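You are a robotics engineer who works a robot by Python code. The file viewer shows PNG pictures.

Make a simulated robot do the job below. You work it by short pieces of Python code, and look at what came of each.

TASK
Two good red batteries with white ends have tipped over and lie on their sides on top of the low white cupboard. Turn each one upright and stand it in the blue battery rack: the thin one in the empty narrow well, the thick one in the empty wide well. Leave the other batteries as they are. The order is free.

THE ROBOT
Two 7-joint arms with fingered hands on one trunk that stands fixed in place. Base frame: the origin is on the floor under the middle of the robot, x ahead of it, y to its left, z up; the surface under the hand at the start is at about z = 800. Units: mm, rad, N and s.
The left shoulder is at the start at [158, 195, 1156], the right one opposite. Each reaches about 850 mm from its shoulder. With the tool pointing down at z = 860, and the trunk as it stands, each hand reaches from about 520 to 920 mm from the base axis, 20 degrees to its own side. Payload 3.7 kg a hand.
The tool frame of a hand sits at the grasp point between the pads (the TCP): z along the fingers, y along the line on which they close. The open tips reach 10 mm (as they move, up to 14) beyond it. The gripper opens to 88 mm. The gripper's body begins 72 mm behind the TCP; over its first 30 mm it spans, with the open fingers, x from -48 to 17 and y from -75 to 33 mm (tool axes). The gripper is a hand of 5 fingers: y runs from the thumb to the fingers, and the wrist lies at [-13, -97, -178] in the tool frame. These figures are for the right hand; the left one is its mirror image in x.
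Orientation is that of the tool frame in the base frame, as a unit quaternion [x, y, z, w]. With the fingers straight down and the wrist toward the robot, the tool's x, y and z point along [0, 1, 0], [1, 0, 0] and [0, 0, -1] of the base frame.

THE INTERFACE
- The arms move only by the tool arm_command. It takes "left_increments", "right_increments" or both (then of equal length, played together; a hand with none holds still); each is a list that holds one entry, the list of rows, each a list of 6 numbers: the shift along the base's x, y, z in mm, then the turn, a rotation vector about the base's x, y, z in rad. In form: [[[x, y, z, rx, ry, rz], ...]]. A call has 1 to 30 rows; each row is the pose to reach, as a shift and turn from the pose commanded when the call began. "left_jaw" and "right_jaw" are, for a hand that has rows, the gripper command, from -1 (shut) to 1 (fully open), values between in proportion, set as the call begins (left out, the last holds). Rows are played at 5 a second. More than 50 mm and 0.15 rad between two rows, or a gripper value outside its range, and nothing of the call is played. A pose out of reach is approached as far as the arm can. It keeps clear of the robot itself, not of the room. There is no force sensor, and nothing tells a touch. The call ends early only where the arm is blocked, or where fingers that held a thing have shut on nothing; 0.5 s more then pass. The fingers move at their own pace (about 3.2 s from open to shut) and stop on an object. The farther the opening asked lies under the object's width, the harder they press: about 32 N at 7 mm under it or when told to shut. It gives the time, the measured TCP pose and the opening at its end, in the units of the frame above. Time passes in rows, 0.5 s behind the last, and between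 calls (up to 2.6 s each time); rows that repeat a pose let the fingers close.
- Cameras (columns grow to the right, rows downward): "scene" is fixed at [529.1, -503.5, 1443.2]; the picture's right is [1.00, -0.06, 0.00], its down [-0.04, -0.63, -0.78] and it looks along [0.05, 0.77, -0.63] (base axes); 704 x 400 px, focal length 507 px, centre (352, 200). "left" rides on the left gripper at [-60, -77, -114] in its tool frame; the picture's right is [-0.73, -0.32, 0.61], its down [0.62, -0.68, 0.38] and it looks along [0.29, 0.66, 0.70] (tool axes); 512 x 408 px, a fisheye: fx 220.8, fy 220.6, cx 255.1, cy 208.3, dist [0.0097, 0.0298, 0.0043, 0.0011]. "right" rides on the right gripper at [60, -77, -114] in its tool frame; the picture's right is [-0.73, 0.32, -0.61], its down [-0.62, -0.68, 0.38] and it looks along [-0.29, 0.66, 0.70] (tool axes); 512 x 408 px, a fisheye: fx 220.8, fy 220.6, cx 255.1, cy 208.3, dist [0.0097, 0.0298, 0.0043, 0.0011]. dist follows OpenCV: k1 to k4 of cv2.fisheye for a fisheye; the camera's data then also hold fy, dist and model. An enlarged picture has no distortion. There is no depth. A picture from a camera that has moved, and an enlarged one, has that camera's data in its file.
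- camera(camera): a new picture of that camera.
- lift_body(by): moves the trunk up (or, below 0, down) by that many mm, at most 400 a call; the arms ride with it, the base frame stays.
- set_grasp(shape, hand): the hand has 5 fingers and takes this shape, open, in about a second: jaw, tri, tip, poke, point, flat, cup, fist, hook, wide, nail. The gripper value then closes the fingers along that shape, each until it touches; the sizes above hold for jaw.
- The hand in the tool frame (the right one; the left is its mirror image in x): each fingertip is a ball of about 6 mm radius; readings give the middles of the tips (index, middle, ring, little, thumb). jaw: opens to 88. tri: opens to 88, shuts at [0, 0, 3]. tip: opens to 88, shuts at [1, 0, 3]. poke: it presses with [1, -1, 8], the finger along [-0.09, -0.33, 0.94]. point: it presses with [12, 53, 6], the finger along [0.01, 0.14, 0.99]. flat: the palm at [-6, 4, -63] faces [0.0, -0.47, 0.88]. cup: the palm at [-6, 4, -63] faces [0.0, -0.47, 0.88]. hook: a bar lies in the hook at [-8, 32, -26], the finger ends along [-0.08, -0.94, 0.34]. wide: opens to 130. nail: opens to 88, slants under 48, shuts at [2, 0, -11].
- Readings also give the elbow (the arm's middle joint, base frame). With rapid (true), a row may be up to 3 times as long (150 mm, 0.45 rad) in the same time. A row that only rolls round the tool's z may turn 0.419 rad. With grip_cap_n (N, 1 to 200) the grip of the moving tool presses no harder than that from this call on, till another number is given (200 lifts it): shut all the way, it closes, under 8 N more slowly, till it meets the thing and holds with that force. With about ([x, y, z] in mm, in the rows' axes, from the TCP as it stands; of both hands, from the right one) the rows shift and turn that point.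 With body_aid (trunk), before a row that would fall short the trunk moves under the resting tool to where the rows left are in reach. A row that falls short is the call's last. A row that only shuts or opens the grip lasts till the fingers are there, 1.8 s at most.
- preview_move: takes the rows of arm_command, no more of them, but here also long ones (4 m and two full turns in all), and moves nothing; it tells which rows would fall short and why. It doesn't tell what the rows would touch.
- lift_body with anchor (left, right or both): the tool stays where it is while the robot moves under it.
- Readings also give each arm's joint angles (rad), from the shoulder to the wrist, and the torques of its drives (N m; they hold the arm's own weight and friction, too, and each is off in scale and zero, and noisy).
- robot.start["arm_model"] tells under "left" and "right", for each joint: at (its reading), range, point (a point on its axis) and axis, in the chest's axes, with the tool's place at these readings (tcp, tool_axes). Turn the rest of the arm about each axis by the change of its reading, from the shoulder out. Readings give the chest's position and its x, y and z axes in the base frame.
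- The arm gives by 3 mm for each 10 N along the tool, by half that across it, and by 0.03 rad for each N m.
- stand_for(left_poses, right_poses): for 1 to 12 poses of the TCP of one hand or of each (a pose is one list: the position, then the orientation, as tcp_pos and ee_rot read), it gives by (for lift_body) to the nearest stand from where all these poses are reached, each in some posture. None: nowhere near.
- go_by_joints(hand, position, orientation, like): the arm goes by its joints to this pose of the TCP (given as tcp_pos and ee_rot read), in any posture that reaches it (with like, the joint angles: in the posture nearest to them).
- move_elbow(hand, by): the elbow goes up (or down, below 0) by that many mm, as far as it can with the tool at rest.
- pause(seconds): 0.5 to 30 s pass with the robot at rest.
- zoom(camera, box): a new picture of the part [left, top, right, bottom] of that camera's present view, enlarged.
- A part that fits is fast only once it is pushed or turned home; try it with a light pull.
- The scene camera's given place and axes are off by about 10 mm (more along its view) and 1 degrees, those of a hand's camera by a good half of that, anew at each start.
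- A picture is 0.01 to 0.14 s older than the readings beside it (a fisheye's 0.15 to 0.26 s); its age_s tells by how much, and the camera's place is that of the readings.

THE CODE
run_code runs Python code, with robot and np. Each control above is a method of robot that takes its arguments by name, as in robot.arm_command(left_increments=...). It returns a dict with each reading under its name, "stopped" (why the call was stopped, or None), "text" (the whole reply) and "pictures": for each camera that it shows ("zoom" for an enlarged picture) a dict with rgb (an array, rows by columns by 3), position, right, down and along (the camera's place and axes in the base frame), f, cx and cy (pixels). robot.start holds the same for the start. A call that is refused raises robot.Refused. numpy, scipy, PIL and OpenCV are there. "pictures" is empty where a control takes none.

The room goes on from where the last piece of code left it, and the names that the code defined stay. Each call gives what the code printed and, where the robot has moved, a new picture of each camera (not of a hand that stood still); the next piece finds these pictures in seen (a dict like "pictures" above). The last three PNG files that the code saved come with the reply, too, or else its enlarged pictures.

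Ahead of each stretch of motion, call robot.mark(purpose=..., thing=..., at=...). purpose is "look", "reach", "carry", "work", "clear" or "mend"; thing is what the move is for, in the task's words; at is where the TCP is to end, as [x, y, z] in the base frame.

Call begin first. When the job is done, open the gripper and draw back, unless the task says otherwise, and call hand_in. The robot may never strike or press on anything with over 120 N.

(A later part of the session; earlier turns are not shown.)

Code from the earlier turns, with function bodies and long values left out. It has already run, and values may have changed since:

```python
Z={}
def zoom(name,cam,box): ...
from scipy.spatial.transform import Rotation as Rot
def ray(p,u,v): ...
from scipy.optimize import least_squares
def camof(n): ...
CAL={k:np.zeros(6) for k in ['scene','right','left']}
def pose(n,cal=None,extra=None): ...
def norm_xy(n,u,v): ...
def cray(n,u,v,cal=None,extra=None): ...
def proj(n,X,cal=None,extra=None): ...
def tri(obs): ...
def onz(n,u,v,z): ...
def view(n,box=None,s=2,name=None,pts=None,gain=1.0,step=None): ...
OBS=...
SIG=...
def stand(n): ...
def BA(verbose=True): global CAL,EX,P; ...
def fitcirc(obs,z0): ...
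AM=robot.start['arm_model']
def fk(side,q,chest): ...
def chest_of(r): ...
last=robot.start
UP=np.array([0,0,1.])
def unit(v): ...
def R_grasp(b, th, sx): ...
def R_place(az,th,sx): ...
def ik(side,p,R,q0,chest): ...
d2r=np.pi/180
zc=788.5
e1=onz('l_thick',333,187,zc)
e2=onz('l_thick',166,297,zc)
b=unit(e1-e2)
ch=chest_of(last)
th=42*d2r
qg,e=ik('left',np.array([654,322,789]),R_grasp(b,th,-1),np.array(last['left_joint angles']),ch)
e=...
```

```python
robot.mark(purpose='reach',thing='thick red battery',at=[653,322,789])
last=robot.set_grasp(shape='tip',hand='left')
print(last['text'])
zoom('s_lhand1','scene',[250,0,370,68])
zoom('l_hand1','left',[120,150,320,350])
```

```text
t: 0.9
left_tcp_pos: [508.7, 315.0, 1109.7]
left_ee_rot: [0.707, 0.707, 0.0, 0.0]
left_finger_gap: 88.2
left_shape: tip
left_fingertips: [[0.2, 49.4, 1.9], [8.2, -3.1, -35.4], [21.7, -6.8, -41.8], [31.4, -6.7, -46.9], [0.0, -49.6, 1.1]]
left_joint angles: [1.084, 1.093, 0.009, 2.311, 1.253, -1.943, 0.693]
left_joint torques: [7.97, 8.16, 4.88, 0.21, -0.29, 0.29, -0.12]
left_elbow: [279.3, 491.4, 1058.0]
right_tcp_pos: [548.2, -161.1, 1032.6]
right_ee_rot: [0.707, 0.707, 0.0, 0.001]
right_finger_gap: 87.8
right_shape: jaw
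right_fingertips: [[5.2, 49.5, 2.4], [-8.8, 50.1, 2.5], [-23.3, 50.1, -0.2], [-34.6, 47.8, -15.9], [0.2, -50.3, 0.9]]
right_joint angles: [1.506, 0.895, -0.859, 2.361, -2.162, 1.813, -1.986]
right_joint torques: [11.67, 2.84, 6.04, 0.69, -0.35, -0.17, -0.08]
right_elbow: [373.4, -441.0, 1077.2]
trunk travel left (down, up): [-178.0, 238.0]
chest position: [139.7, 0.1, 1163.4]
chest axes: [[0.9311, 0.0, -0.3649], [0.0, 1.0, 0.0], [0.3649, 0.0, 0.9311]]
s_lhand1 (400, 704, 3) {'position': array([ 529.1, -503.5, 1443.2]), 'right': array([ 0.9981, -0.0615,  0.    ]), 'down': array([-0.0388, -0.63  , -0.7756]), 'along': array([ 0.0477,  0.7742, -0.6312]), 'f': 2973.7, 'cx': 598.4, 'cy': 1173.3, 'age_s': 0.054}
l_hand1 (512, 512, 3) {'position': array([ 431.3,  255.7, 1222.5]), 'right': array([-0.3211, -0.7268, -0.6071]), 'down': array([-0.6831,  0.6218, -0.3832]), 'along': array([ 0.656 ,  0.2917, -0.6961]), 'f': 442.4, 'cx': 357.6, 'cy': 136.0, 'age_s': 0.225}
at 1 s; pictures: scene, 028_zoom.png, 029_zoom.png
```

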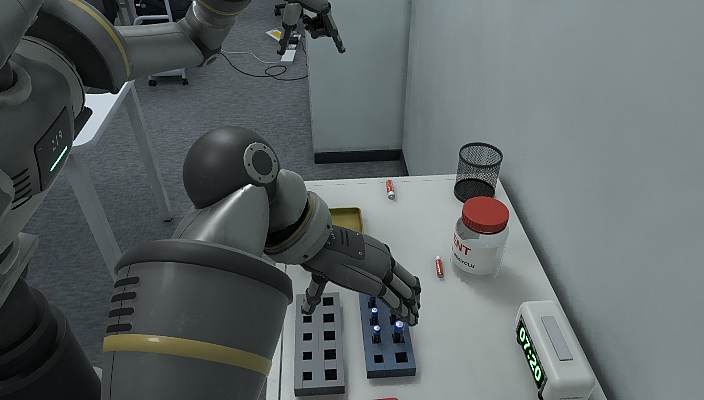

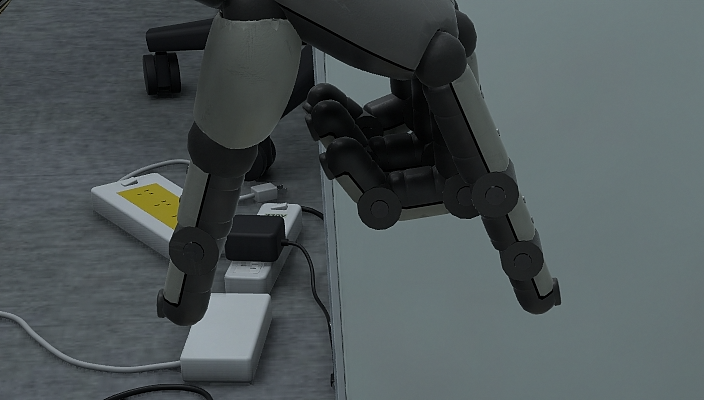

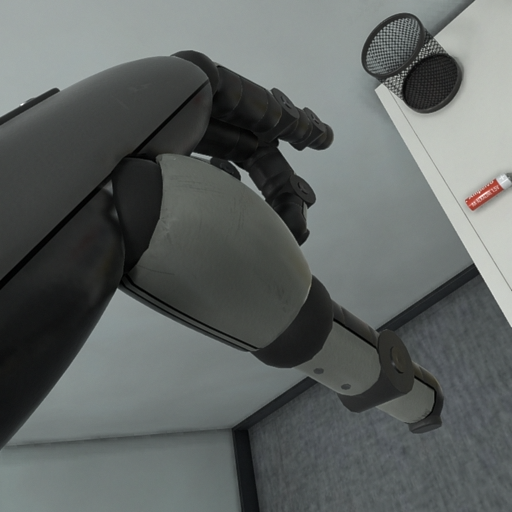

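```python
def cur(side,r=None):
    r=r or last
    return np.array(r[side+'_tcp_pos'],float),Rot.from_quat(r[side+'_ee_rot']).as_matrix()
CMD={s:cur(s,robot.start) for s in ('left','right')}
from scipy.interpolate import PchipInterpolator
def plan(side,wps,vmax=42,wmax=0.12,nmin=2):
    # smooth path through waypoints [(p,R),...] from the commanded pose
    p0,R0=CMD[side]
    K=[np.zeros(6)]+[np.r_[np.array(p,float)-p0,Rot.from_matrix(R@R0.T).as_rotvec()] for p,R in wps]
    K=np.array(K)
    cost=lambda D:np.maximum(np.linalg.norm(D[:,:3],axis=1)/vmax,np.linalg.norm(D[:,3:],axis=1)/wmax)
    s=np.r_[0,np.cumsum(cost(np.diff(K,axis=0))+1e-6)]
    f=PchipInterpolator(s,K)
    ss=np.linspace(0,s[-1],400);L=np.r_[0,np.cumsum(cost(np.diff(f(ss),axis=0)))]
    n=max(nmin,int(np.ceil(L[-1]+1.5)))
    v=np.minimum(1,np.minimum(np.arange(1,n+1),np.arange(n,0,-1))/2.6)
    u=np.cumsum(v)/v.sum()*L[-1]
    return f(np.interp(u,L,ss))
LOG=[]
def play(side,rows,jaw=None,**kw):
    global last
    rows=np.array(rows,float)
    a={side+'_increments':[rows.tolist()]}
    if jaw is not None:a[side+'_jaw']=float(jaw)
    last=robot.arm_command(**a,**kw);LOG.append(last)
    p0,R0=CMD[side];CMD[side]=(p0+rows[-1,:3],Rot.from_rotvec(rows[-1,3:]).as_matrix()@R0)
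    p,R=cur(side)
    print('rows',len(rows),'t',last['t'],'stopped',last['stopped'],'tcp',p,'err',(p-CMD[side][0]).round(1),Rot.from_matrix(R@CMD[side][1].T).as_rotvec().round(4),'gap',last[side+'_finger_gap'])
    print(' tips',last[side+'_fingertips'],'\n q',last[side+'_joint angles'],'tq',last[side+'_joint torques'],'elbow',last[side+'_elbow'],'chest',last['chest position'])
    return last
def prev(side,rows):
    print(robot.preview_move(**{side+'_increments':[np.array(rows).tolist()]})['text'])
gap2jaw=lambda g:g/44-1
b_thick=unit([-0.04,-1,0]);th=42*d2r
Rg=R_grasp(b_thick,th,-1)
rows=plan('left',[([653,322,840],Rg)])
print(rows.round(2));prev('left',rows)
robot.mark(purpose='reach',thing='thick red battery',at=[653,322,789])
play('left',rows,gap2jaw(32));
```

```text
[[   7.59    0.37  -14.19    0.04   -0.     -0.  ]
 [  22.78    1.11  -42.58    0.12   -0.     -0.01]
 [  42.53    2.06  -79.49    0.22   -0.     -0.01]
 [  62.28    3.02 -116.4     0.32   -0.01   -0.02]
 [  82.02    3.98 -153.3     0.42   -0.01   -0.02]
 [ 101.77    4.94 -190.21    0.52   -0.01   -0.03]
 [ 121.52    5.89 -227.12    0.62   -0.01   -0.03]
 [ 136.71    6.63 -255.51    0.69   -0.01   -0.04]
 [ 144.3     7.   -269.7     0.73   -0.01   -0.04]]
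every row is in reach
left fingertips at the last pose, as now bent (base frame): [[702.0, 321.0, 838.0], [649.0, 304.0, 871.0], [645.0, 310.0, 885.0], [644.0, 313.0, 894.0], [603.0, 324.0, 839.0]]
rows 9 t 3.2 stopped None tcp [650.7 321.3 839.9] err [-2.3 -0.7 -0.1] [-0.0028 -0.0002  0.0051] gap 28.9
 tips [[-0.2, 20.5, 3.9], [7.7, -2.7, -39.0], [21.0, -5.7, -46.7], [30.8, -7.0, -52.9], [-0.1, -22.0, 2.6]] 
 q [1.023, 0.819, -0.904, 1.864, 0.063, -1.566, 0.489] tq [11.84, 4.99, 6.68, 3.7, -0.59, 0.04, -0.11] elbow [319.0, 421.5, 972.7] chest [139.6, 0.1, 1163.4]
at 3 s; pictures: scene, left
```

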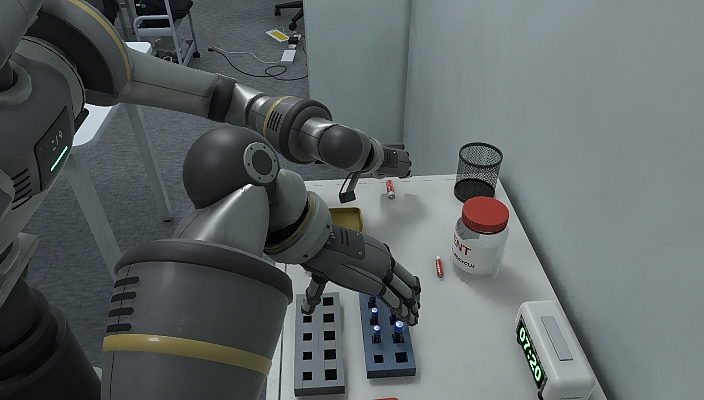

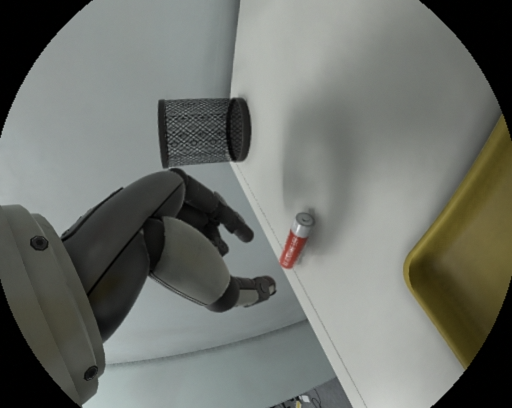

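```python
def zoom(name,cam,box,show=False):
    global last
    r=robot.zoom(camera=cam,box=box)
    p=r['pictures']['zoom'];Z[name]=p
    p['r']={k:v for k,v in r.items() if k!='pictures'}
    if 'left_tcp_pos' in r: last=r
    print(name,p['position'],p['f'])
    if show: print(r['text'])
    return p
zoom('l2_thick','left',[258,200,338,280],True)
zoom('l2_tips','left',[205,205,315,315])
zoom('s2_hand','scene',[320,135,430,210])
```

```text
l2_thick [569.6 203.6 884.7] 1299.2
5.88 times; it has an f, cx and cy of its own
l2_tips [569.6 203.6 884.7] 928.2
s2_hand [ 529.1 -503.5 1443.2] 2703.4
at 3 s; pictures: 034_zoom.png, 035_zoom.png, 036_zoom.png
```

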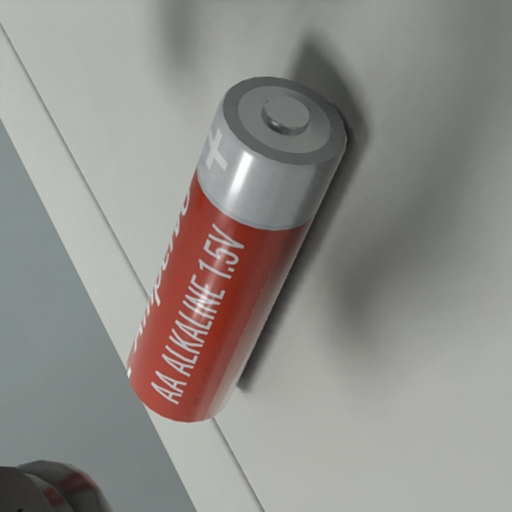

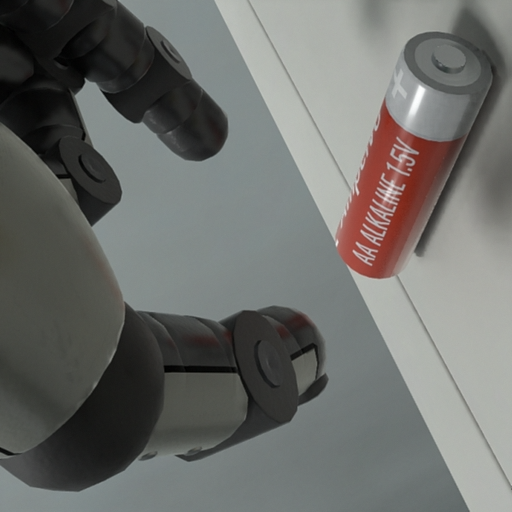

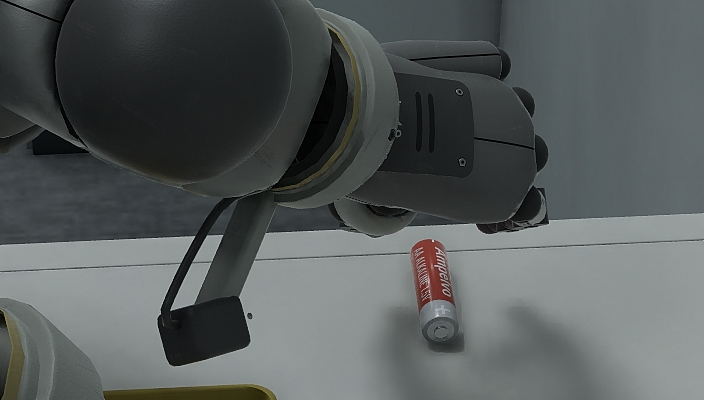

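```python
r=robot.camera(camera='left');print(r['text'],[k for k in r])
Z['l2']=r['pictures']['left']
print(last['pictures'].keys() if 'pictures' in last else None)
def sphere_outline(n,c,rad,k=40):
    o,_=pose(n);d=unit(c-o);e1=unit(np.cross(d,[0.3,.2,1]));e2=np.cross(d,e1);t=np.linspace(0,2*np.pi,k,endpoint=False)
    return proj(n,c+rad*(np.outer(np.cos(t),e1)+np.outer(np.sin(t),e2)))
MOUNT={'left':(np.array([-60,-77,-114.]),None),'right':(np.array([60,-77,-114.]),None)}
for s in ('left','right'):
    p,R=cur(s,robot.start);c=Z[s+'0'];print(s,R.T@(c['position']-p),(R.T@np.array([c['right'],c['down'],c['along']]).T).T.round(4))
p,R=cur('left');c=Z['l2'];print(R.T@(c['position']-p),(R.T@np.array([c['right'],c['down'],c['along']]).T).T.round(4))
print(seen['left']['position'])
tips=np.array(last['left_fingertips'])
view('l2_tips',pts=np.r_[sphere_outline('l2_tips',p+R@tips[0],6),sphere_outline('l2_tips',p+R@tips[4],6)],gain=1.5)
p0,R0=cur('left',robot.start)
t0=np.array([[0.2,49.4,1.9],[0,-49.6,1.1]])
view('l_hand1',pts=np.concatenate([sphere_outline('l_hand1',p0+R0@t,6) for t in t0]),gain=1.5)
view('s_lhand1',pts=np.concatenate([sphere_outline('s_lhand1',p0+R0@t,6) for t in t0]),gain=1.5)
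print(proj('s2_hand',pose('l2')[0]),proj('s2_hand',Z['l2']['position']))
```

```text
taken ['stopped', 'text', 'taken', 'pictures']
dict_keys([])
left [ -59.2  -77.4 -112.8] [[-0.7267 -0.3213  0.6071]
 [ 0.6219 -0.683   0.3832]
 [ 0.2916  0.656   0.6962]]
right [  59.33777057  -76.53777057 -114.79241552] [[-0.7276  0.3235 -0.6051]
 [-0.6222 -0.6828  0.3829]
 [-0.2893  0.6551  0.6979]]
[ -59.84073483  -76.92863812 -113.74801577] [[-0.7257 -0.3252  0.6064]
 [ 0.6245 -0.6812  0.382 ]
 [ 0.2889  0.6559  0.6973]]
[569.6 203.6 884.7]
[[232.02185935 291.69059903]] [[242.18448314 316.00104601]]
at 3 s; pictures: l2_tips.png, l_hand1.png, s_lhand1.png
```

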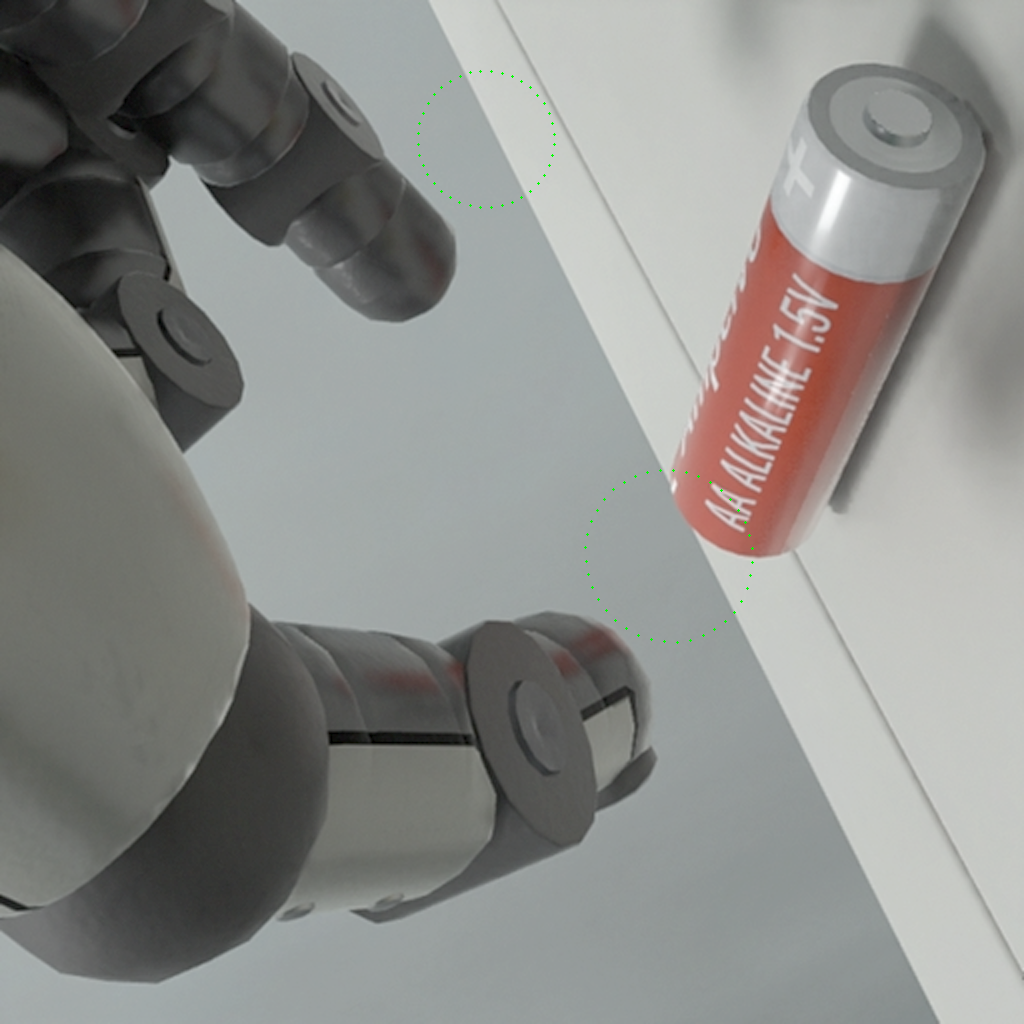

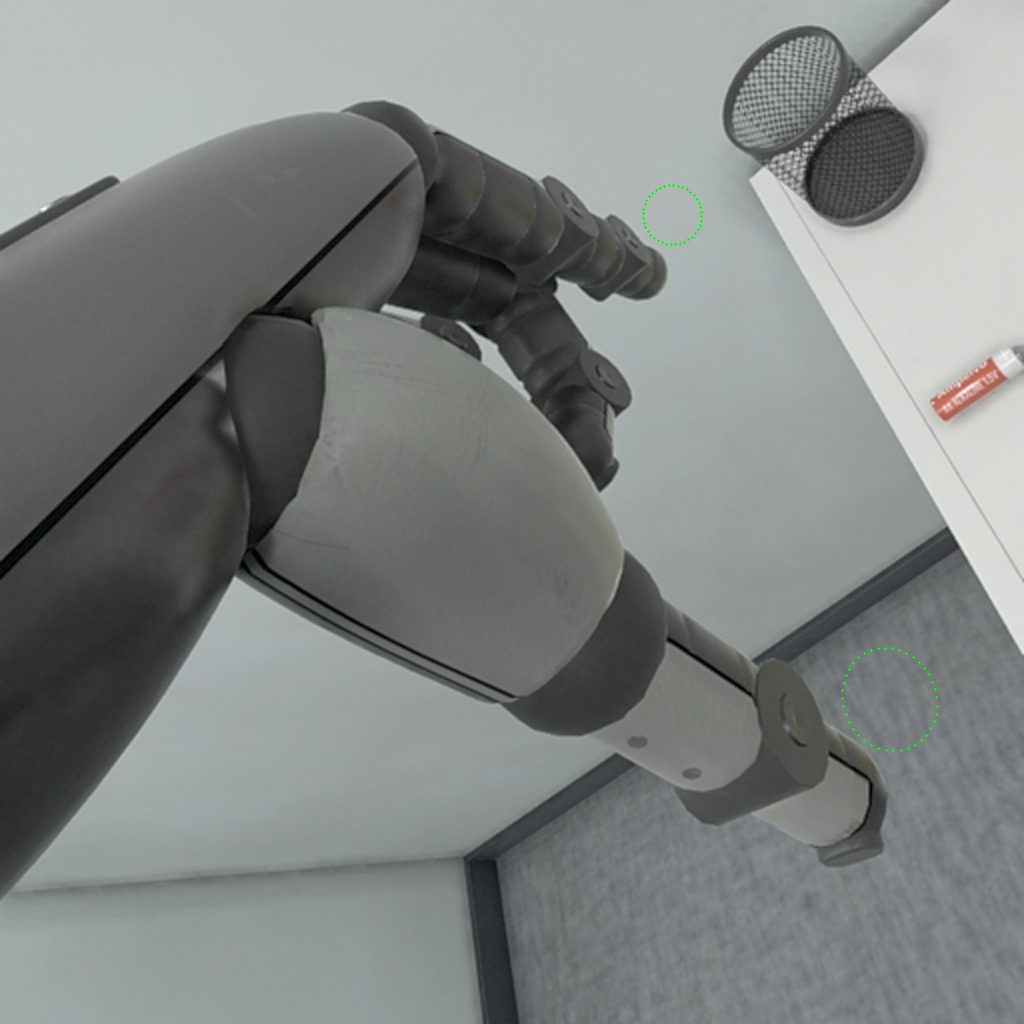

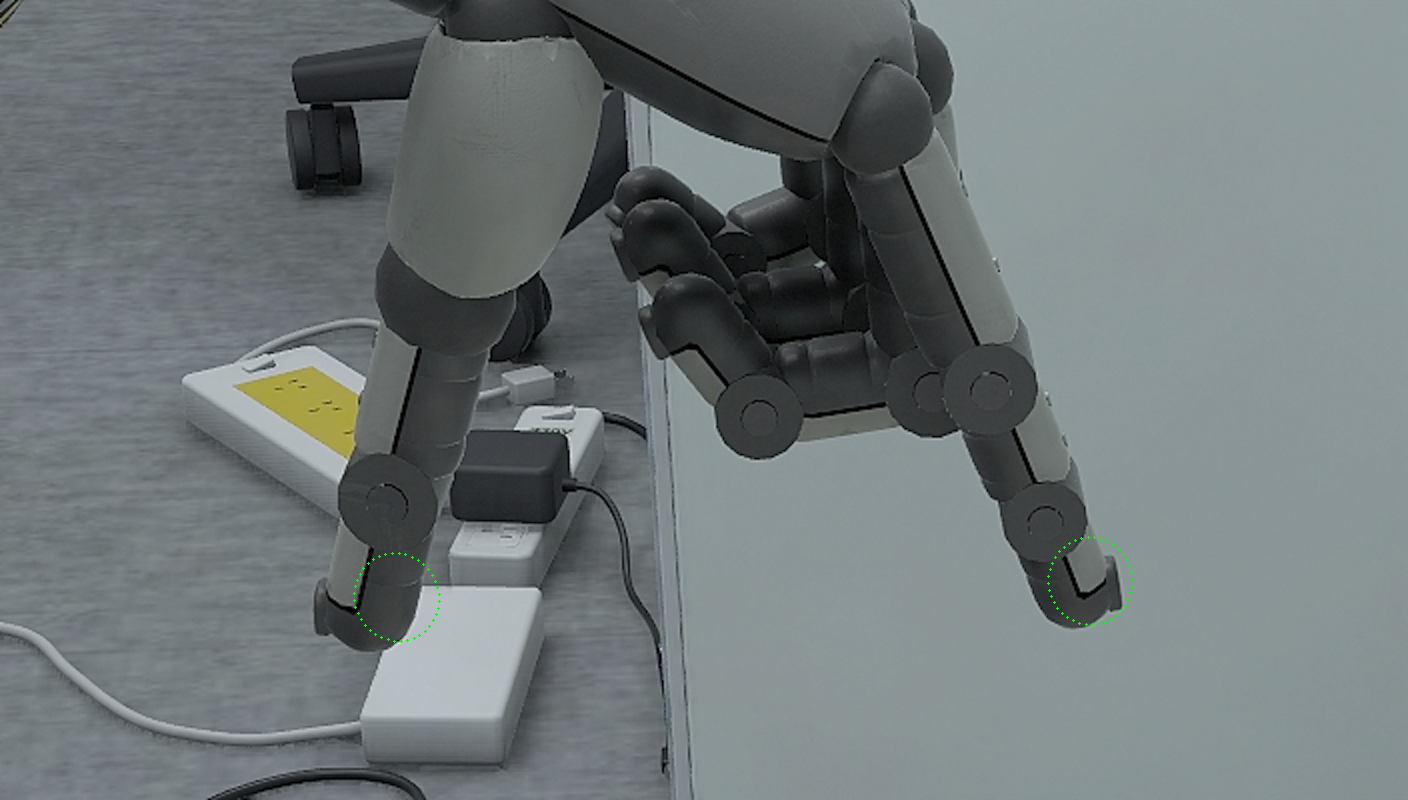

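```python
zoom('r_tips','right',[195,175,315,355])
CAL0=CAL;CAL={k:np.zeros(6) for k in CAL0}
pr,Rr=cur('right',robot.start);tr=np.array(robot.start['right_fingertips'])
view('r_tips',pts=np.concatenate([sphere_outline('r_tips',pr+Rr@t,6) for t in tr]),gain=1.5)
view('s_rhand',pts=np.concatenate([sphere_outline('s_rhand',pr+Rr@t,6) for t in tr]),gain=1.5)
view('l2_tips',pts=np.r_[sphere_outline('l2_tips',p+R@tips[0],6),sphere_outline('l2_tips',p+R@tips[4],6)],gain=1.5)
print(proj('s_lhand1',p0+t0@R0.T)*2,proj('l_hand1',p0+t0@R0.T)*2)
```

```text
r_tips [ 471.4 -101.6 1147.4] 538.9
[[1046.50673432  543.47494528]
 [ 347.26820604  555.60210738]] [[644.94849164 244.20137503]
 [847.15876916 746.10134024]]
at 3 s; pictures: r_tips.png, s_rhand.png, l2_tips.png
```

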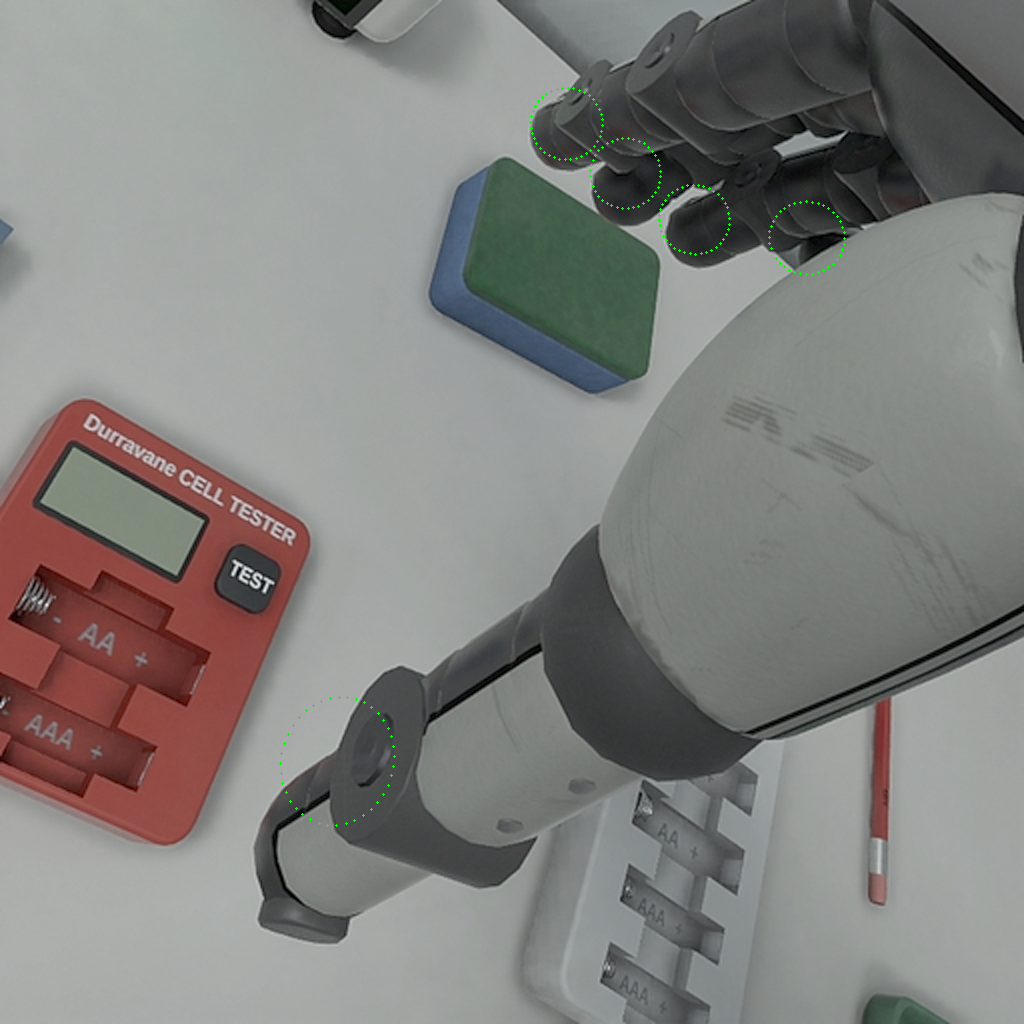

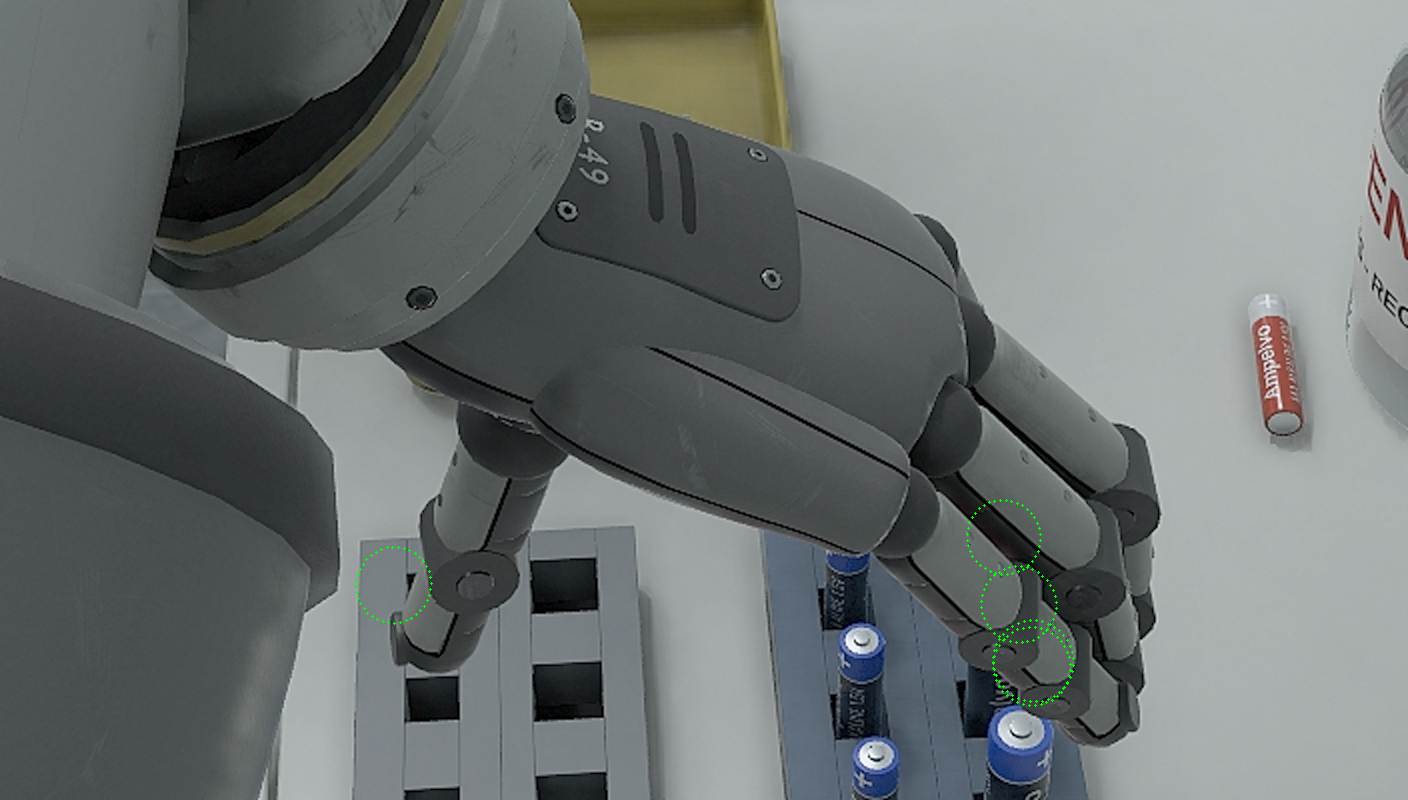

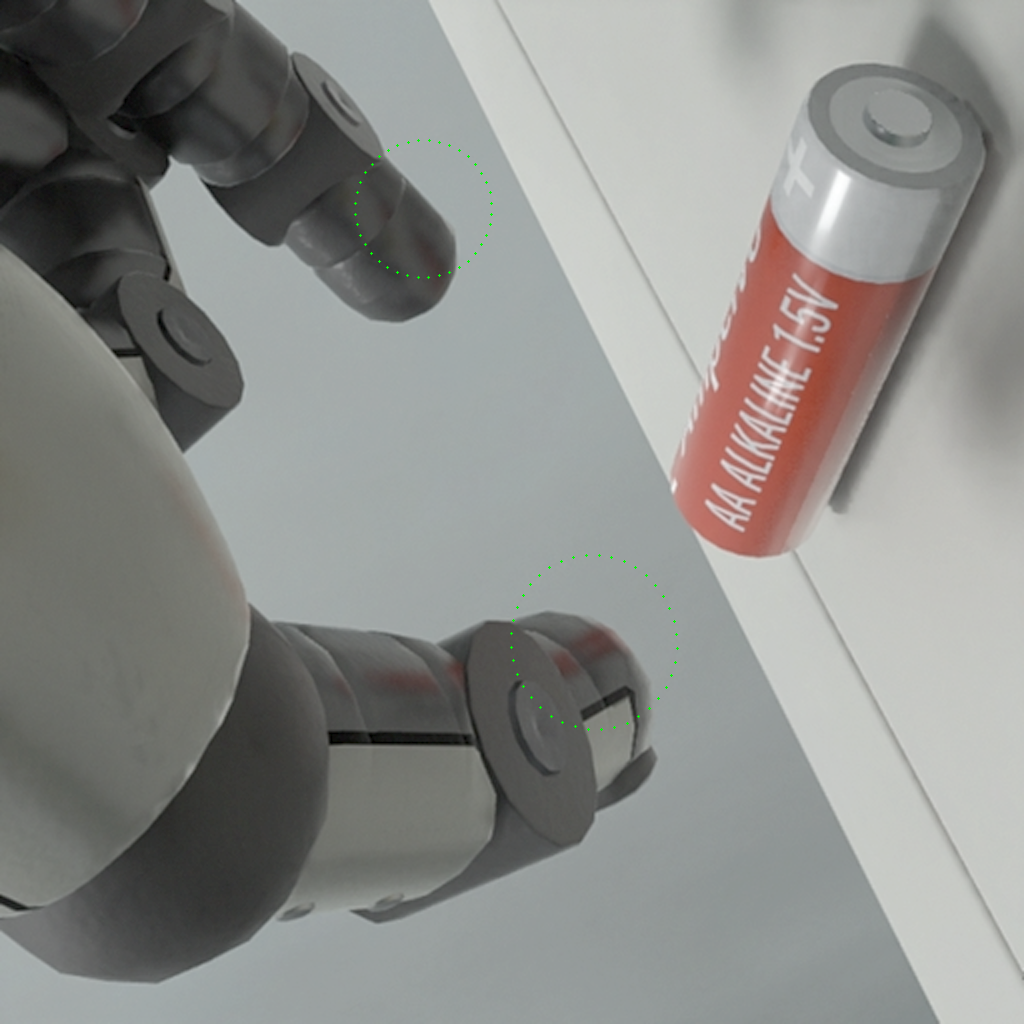

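```python
KP=[('l2_tips',196,129,p+R@tips[0],1.0),('l2_tips',285,348.5,p+R@tips[4],1.0),
('l_hand1',319,135,p0+R0@t0[0],.7),('l_hand1',419,394,p0+R0@t0[1],.8),
('s_lhand1',537,293,p0+R0@t0[0],.8),('s_lhand1',185.5,303,p0+R0@t0[1],.8),
('r_tips',284,65.5,pr+Rr@tr[0],.7),('r_tips',315,93.5,pr+Rr@tr[1],.7),('r_tips',351,115.5,pr+Rr@tr[2],.7),('r_tips',162,421,pr+Rr@tr[4],.8),
('s_rhand',220.5,317,pr+Rr@tr[4],.8),('s_rhand',548,353.5,pr+Rr@tr[3],1.2)]
SIG={'scene':np.array([10,10,20,.017,.017,.017]),'right':np.array([4,4,10,.008,.008,.008]),'left':np.array([4,4,10,.008,.008,.008])}
PLANES=[['A','B','n00','n10','n11','n01','w00','w10','w11','w01','g11','g01','g00','g10'],['a1','a2','a3','a4'],['b1','b2','b3','b4'],['ck1','ck2']]
def BA(verbose=True):
    global CAL,P,EX
    names=list(OBS);cams=list(CAL)
    stands=sorted({stand(n) for k in names for n,_,_ in OBS[k] if camof(n)!='scene'})
    X0=np.array([tri(OBS[k])[0] for k in names])
    def basis(n,u,v):
        x,y=norm_xy(n,u,v);d=unit([x,y,1.]);e1=unit(np.cross(d,[0,1,0]));return np.array([e1,np.cross(d,e1)]),d
    pre=[]
    for i,k in enumerate(names):
        for n,u,v in OBS[k]:
            E,d=basis(n,u,v);pre.append((i,n,E,max(1.0/Z[n]['f']*d[2],0.0005)))
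    kp=[(n,basis(n,u,v)[0],X,s) for n,u,v,X,s in KP]
    ns=sorted({p[1] for p in pre}|{k[0] for k in KP})
    def unpack(x):
        return {c:x[6*i:6*i+6] for i,c in enumerate(cams)},{s:x[18+6*i:24+6*i] for i,s in enumerate(stands)},x[18+6*len(stands):].reshape(-1,3)
    def res(x):
        cal,ex,X=unpack(x);r=[]
        ps={n:pose(n,cal,ex.get(stand(n))) for n in ns}
        for i,n,E,s in pre:
            o,R=ps[n];y=(X[i]-o)@R;r+=list(E@y/np.linalg.norm(y)/s)
        for n,E,Xk,s in kp:
            o,R=pose(n,cal);r+=list(E@((Xk-o)@R)/s)
        for c in cams:r+=list(cal[c]/SIG[c])
        for s in stands:r+=list(ex[s]/np.array([.6,.6,.6,.002,.002,.002]))
        Q=dict(zip(names,X))
        for grp in PLANES:
            z=np.array([Q[k][2] for k in grp]);r+=list((z-z.mean())/.15)
        r.append((Q['thickplus'][2]-4-Q['thinplus'][2])/.5)
        r.append((Q['thickp'][2]-2-Q['thinm'][2])/.5)
        return np.array(r)
    x0=np.r_[np.concatenate([CAL[c] for c in cams]),np.zeros(6*len(stands)),X0.ravel()]
    sc=np.r_[np.tile([1,1,1,.002,.002,.002],3+len(stands)),np.ones(X0.size)]
    s=least_squares(res,x0,x_scale=sc,loss='soft_l1',f_scale=2,max_nfev=25)
    CAL,EX,X=unpack(s.x);P=dict(zip(names,X))
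    sd=np.sqrt(np.diag(np.linalg.inv(s.jac.T@s.jac)))
    r=res(s.x)
    for j,(i,n,E,sg) in enumerate(pre):
        if np.hypot(*r[2*j:2*j+2])>3: print('outlier',names[i],n,r[2*j:2*j+2].round(1))
    print('rms',np.sqrt(np.mean(r[:2*len(pre)]**2)),'kp',r[2*len(pre):2*len(pre)+2*len(kp)].round(1))
    for i,c in enumerate(cams):print(c,CAL[c].round(4),sd[6*i:6*i+6].round(4))
    for k in EX:print(k[0],np.array(k[1:]),EX[k].round(4))
    for k,x,e in zip(names,X,sd[18+6*len(stands):].reshape(-1,3)):
        if verbose is True or k in verbose:print(k,x.round(1),e.round(1))
OBS['thickp'].append(('l2_thick',287,113));OBS['thickplus'].append(('l2_thick',214,149));OBS['thickminus'].append(('l2_thick',129,374))
BA()
```

```text
outlier a4 s_rack [1.  3.9]
outlier b4 s_rack [4.2 4.4]
outlier b4 l_wells [-3.   3.3]
outlier g11 l_grey [ 0.9 -2.9]
outlier g01 l_grey [-0.1 -3.1]
outlier ck2 l_clock [1.3 3.4]
outlier ck3 l_clock [3.3 0.8]
outlier thickp l_thick [0.8 5.4]
outlier thickminus s_thick [1.9 3.9]
outlier thinplus s_thin [2.4 2.2]
outlier thinplus r_thin [-4.7 -0.6]
outlier thinm s_thin [-13.5  -4. ]
outlier thinm r_thin [19.5  1.6]
rms 2.2691496450558706 kp [-0.8  1.9  0.4  1.9  0.7  3.5  1.3  3.9 -0.3 -0.  -1.8  0.3 -0.3 -0.7 -0.3  0.2 -0.4 -0.7 -0.1  0.7  1.5  6.4  3.2  4.1]
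scene [-3.9188 -1.4001 -4.3483  0.0035 -0.0026  0.0081] [2.4705 2.6794 3.084  0.0033 0.0034 0.003 ]
right [-0.1126 -2.6751  9.5062 -0.0033  0.0005  0.0025] [0.7471 0.8208 1.3947 0.0042 0.0039 0.0034]
left [ 3.3357 -1.4074 -1.2183  0.007  -0.0073  0.0059] [0.9409 1.0542 1.5834 0.0038 0.0053 0.003 ]
left [ 431.  256. 1222.] [-0.749   2.3427 -0.7563 -0.0002 -0.0068  0.0013]
left [570. 204. 885.] [ 5.9985  1.5597 -0.1098 -0.0004  0.003   0.0007]
right [ 472. -102. 1147.] [-0.3478 -0.5507  3.1033 -0.0011 -0.0002  0.0014]
A [568.  -99.8 804.9] [1.2 1.  2.3]
B [637.9 -99.8 804.9] [1.5 1.1 2.3]
n00 [580.  -88.2 804.9] [1.3 1.  2.3]
n10 [593.2 -88.2 804.9] [1.3 1.  2.3]
n11 [593.1 -74.8 805. ] [1.3 1.  2.3]
n01 [580.2 -75.2 805. ] [1.3 1.  2.3]
w00 [611.2 -90.  804.9] [1.4 1.  2.3]
w10 [628.  -90.1 804.9] [1.4 1.  2.3]
w11 [628.5 -72.5 803.1] [1.4 1.  2.5]
w01 [611.3 -73.2 805. ] [1.4 1.  2.3]
a4 [586.  -48.6 836.7] [1.2 0.9 2.1]
b4 [617.8 -48.9 845.1] [1.2 0.9 2.1]
a3 [586.2 -16.1 836.8] [1.2 1.  2.1]
a2 [585.5  17.5 836.9] [1.2 1.  2.1]
a1 [585.5  50.1 836.9] [1.2 1.1 2.1]
b3 [617.9 -14.7 845.3] [1.3 1.  2. ]
b2 [617.5  17.4 845.3] [1.3 1.  2. ]
b1 [617.6  49.5 845.3] [1.3 1.1 2. ]
g11 [534.4  47.1 805. ] [1.2 1.1 2.3]
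g01 [465.   46.7 807. ] [1.2 1.1 2.4]
g00 [ 464.4 -120.6  804.9] [1.3 1.2 2.3]
g10 [ 534.9 -120.4  804.9] [1.2 1.2 2.3]
ck1 [801.2 -44.2 841. ] [2.1 1.1 2.2]
ck2 [ 801.3 -151.   840.9] [2.2 1.2 2.2]
ck3 [800.7 -97.5 822.5] [2.2 1.1 2.4]
ck4 [800.8 -97.6 810.5] [2.2 1.2 2.4]
thickp [654.6 303.7 793.4] [1.6 1.8 2.6]
thickplus [655.8 309.2 801.4] [1.5 1.8 2.5]
thickminus [655.8 354.1 803.3] [1.4 2.1 2.4]
thinplus [714.  124.3 797.8] [1.7 1.2 2.5]
thinm [725.5 104.9 763.7] [ 8.2 18.4 21.3]
at 3 s; pictures: none, as the robot has not moved
```

```python
import io,contextlib
with contextlib.redirect_stdout(io.StringIO()):
    BA([]);
BA()
```

```text
outlier thickp l_thick [0.9 4.1]
rms 0.5349395044533233 kp [-1.  -0.3 -0.2 -0.4  0.7  0.5 -0.   0.8 -0.3  0.3  0.1  0.5  0.4 -0.5  0.3  0.5  0.2 -0.3 -0.6  0.1  0.4  0.2  0.1  0.2]
scene [-7.46   -1.1789  9.1679  0.0078  0.0007  0.0104] [1.5371 1.4841 1.5962 0.0019 0.0022 0.002 ]
right [-0.9967 -2.643  10.0309 -0.0034  0.0086  0.0105] [0.6608 0.6772 0.8612 0.0032 0.0033 0.0027]
left [ 1.5573 -1.4556  0.8606  0.0188  0.0014  0.0044] [0.6024 0.6968 1.0137 0.0031 0.0032 0.0024]
left [ 431.  256. 1222.] [-0.089  -0.1398 -0.0222  0.0005  0.0003 -0.0002]
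left [570. 204. 885.] [ 0.0065  0.4211 -0.0433 -0.0003 -0.0002  0.0006]
right [ 472. -102. 1147.] [ 0.1945 -0.1783 -0.0899 -0.      0.0011  0.0007]
A [ 565.4 -100.3  819.6] [0.8 0.7 0.9]
B [ 633.  -100.8  819.6] [0.9 0.7 0.9]
n00 [577.1 -89.2 819.6] [0.8 0.7 0.9]
n10 [589.8 -89.3 819.6] [0.8 0.7 0.9]
n11 [589.9 -76.3 819.7] [0.8 0.7 0.9]
n01 [577.3 -76.6 819.6] [0.8 0.7 0.9]
w00 [607.3 -91.1 819.6] [0.8 0.7 0.9]
w10 [623.5 -91.4 819.6] [0.9 0.7 0.9]
w11 [623.6 -74.6 819.6] [0.9 0.7 0.9]
w01 [607.4 -74.8 819.7] [0.8 0.7 0.9]
a4 [583.7 -50.7 848.1] [0.7 0.7 0.8]
b4 [615.2 -50.9 854.9] [0.8 0.7 0.8]
a3 [583.9 -18.8 848.1] [0.7 0.7 0.8]
a2 [583.9  13.6 848.1] [0.8 0.8 0.8]
a1 [584.2  45.5 848.1] [0.8 0.8 0.8]
b3 [616.  -18.5 854.9] [0.8 0.8 0.8]
b2 [615.9  13.5 854.9] [0.8 0.8 0.8]
b1 [616.1  45.  854.9] [0.8 0.8 0.8]
g11 [533.7  43.4 819.6] [0.8 0.8 0.9]
g01 [466.3  43.4 819.7] [0.7 0.8 0.9]
g00 [ 465.5 -120.1  819.6] [0.8 0.8 0.9]
g10 [ 533.5 -120.3  819.6] [0.8 0.8 0.9]
ck1 [791.3 -48.  855.3] [1.1 0.8 0.9]
ck2 [ 790.6 -151.5  855.3] [1.2 0.8 0.9]
ck3 [790.  -99.9 838. ] [1.2 0.8 1. ]
ck4 [790.4 -99.8 826.3] [1.2 0.8 1. ]
thickp [650.5 292.7 808. ] [1. 1. 1.]
thickplus [652.3 298.4 814.5] [1.  0.9 0.9]
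thickminus [654.2 341.6 814.5] [0.9 1.1 0.9]
thinplus [709.2 117.3 810.6] [1.  0.8 0.9]
thinm [705.7  77.3 806. ] [1.1 0.9 1.1]
at 3 s; pictures: none, as the robot has not moved
```

```python
def cyl_pts(tip,b,rad,L,nub=1.2,band=None,k=36):
    b=unit(b);e1=unit(np.cross(b,[.3,.5,.8]));e2=np.cross(b,e1);t=np.linspace(0,2*np.pi,k,endpoint=False)
    C=rad*(np.outer(np.cos(t),e1)+np.outer(np.sin(t),e2))
    return np.concatenate([[tip]]+[tip-b*s+C for s in [nub,L]+([band] if band else [])])
def linedist(n,u,v,c,b):
    o,d=cray(n,u,v);m=unit(np.cross(d,b));return abs(m@(c-o))
sil=[('l2_thick',196,174),('l2_thick',160,277),('l2_thick',131,361),('l2_thick',311,222),('l2_thick',272,306),('l2_thick',232,392),
('l_thick',277,182),('l_thick',147,273),('l_thick',315,229),('l_thick',182,321),('s_thick',331,222),('s_thick',320,136),('s_thick',388,217),('s_thick',371,131)]
def res(x):
    c=np.array([x[0],x[1],800+x[3]+x[4]]);b=np.array([np.sin(x[2]),-np.cos(x[2]),0])
    r=[linedist(n,u,v,c,b)-x[3] for n,u,v in sil]
    for n,u,v in [OBS['thickp'][0],OBS['thickp'][2]]:
        o,d=cray(n,u,v);r+=list(np.cross(d,c-o))
    return r
s=least_squares(res,[650,293,0,7.2,0]);print(s.x,s.fun.round(2))
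tipA=np.array([s.x[0],s.x[1],800+s.x[3]+s.x[4]]);b_thick=np.array([np.sin(s.x[2]),-np.cos(s.x[2]),0])
print(tipA,b_thick)
view('l2_thick',pts=cyl_pts(tipA,b_thick,s.x[3],50.5))
print('lid',fitcirc([('s_jar',304,72),('s_jar',385,26),('s_jar',489,94),('s_jar',405,143),('r_jar',232,130),('r_jar',262,108),('r_jar',423,226),('r_jar',392,247),('l_jar',76,222),('l_jar',220,111),('l_jar',262,143),('l_jar',120,256)],900))
print('tray',tri([('s_tray',408,218),('l_tray',21,222),('l2',404,267)]),[onz('l_tray',u,v,815) for u,v in [(224,83),(424,215),(150,370)]])
# camera body extent
print([ (lambda o,d:(o+d*(195-o[1])/d[1]).round(1))(*cray('s2_hand',u,v)) for u,v in [(157,316),(238,296),(250,345),(171,366)]])
```

```text
[651.22184531 292.80905788  -0.02844314   6.83786243   0.78486605] [ 0.01 -0.07 -0.19  0.04 -0.01 -0.07 -0.    0.13 -0.09 -0.08  0.41 -0.17  0.32 -0.23 -0.1  -0.01 -0.03  0.05  0.01  0.07]
[651.22184531 292.80905788 807.62272848] [-0.0284393  -0.99959552  0.        ]
lid (array([769.9, 100.3, 925.7,  35.6]), array([-0.2,  0.6,  0.2,  0.1,  0.6, -0.3, -0.1,  0.5, -0.2, -0.3, -0.2, -0.6]))
tray (array([583.5, 253.2, 816. ]), [0.7, 1.5, 1.0]) [array([583.2, 110.5, 815. ]), array([478.1, 110.3, 815. ]), array([476.6, 253.1, 815. ])]
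[array([541.9, 195. , 898.7]), array([568.3, 195. , 905.3]), array([572.1, 195. , 884.8]), array([546. , 195. , 877.6])]
at 3 s; pictures: l2_thick.png
```

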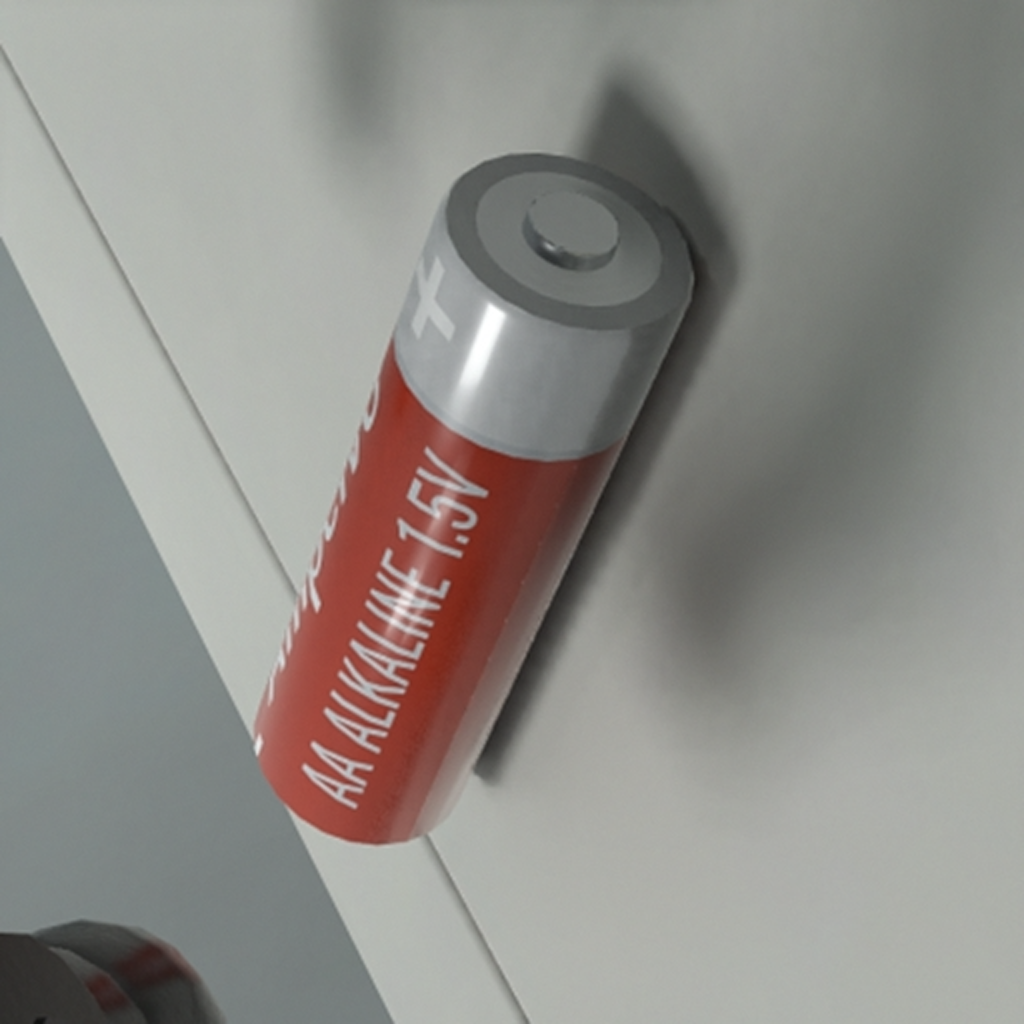

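```python
def on_toolx(n,u,v,x,p,R):
    o,d=cray(n,u,v);o=R.T@(o-p);d=R.T@d;return (o+d*(x-o[0])/d[0]).round(1)
for nm,u,v,x in [('iMCP',882,115,-9),('iPIP',990,390,-10),('iDIP',1044,522,-8),('mPIP',932,391,1),('mDIP',758,417,2),('mtip',696,316,8.2),('mMCP',910,68,6),('rtip',665,240,21.7),('rPIP',885,322,15),('lDIP',735,265,27),('ltip',655,205,31.4),('tIP',387,502,-7),('tMCP',445,290,-1)]:
    print(nm,on_toolx('s_lhand1',u/2,v/2,x,p0,R0))
for nm,obs in [('iPIP',[('s_lhand1',495,195),('l_hand1',285,104)]),('mDIP',[('s_lhand1',379,208.5),('l_hand1',302,189)]),('tIP',[('s_lhand1',193.5,251),('l_hand1',398,359)]),('iMCP',[('s_lhand1',441,57),('l_hand1',191,78)])]:
    X,e=tri(obs);print(nm,(R0.T@(X-p0)).round(1),e)
for nm,u,v,x in [('lMCP',897,512,-36),('rMCP',935,428,-22),('mMCP',945,340,-7)]:
    print(nm,on_toolx('s_rhand',u/2,v/2,x,pr,Rr))
view('l2_thick',pts=proj('l2_thick',cyl_pts(tipA,b_thick,6.95,50.5)))
```

```text
iMCP [ -9.   24.7 -67.1]
iPIP [-10.   37.8 -30.1]
iDIP [ -8.   44.9 -10.5]
mPIP [  1.   30.2 -26.1]
mDIP [  2.    6.  -22.9]
mtip [  8.2  -1.8 -34.9]
mMCP [  6.   28.9 -68.3]
rtip [ 21.7  -5.7 -40.9]
rPIP [ 15.   24.2 -30.8]
lDIP [ 27.    3.7 -35.2]
ltip [ 31.4  -7.1 -42.4]
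tIP [ -7.  -45.5 -16.1]
tMCP [ -1.  -35.4 -42.9]
iPIP [ -8.9  37.7 -29.2] [0.5, 0.5]
mDIP [ -2.6   6.2 -24.8] [0.3, 0.3]
tIP [ -7.2 -45.6 -16.1] [0.2, 0.2]
iMCP [ -7.1  24.5 -65.7] [0.8, 0.8]
lMCP [-36.   16.9 -62.9]
rMCP [-22.   23.8 -64.1]
mMCP [ -7.   27.  -66.3]
at 3 s; pictures: l2_thick.png
```

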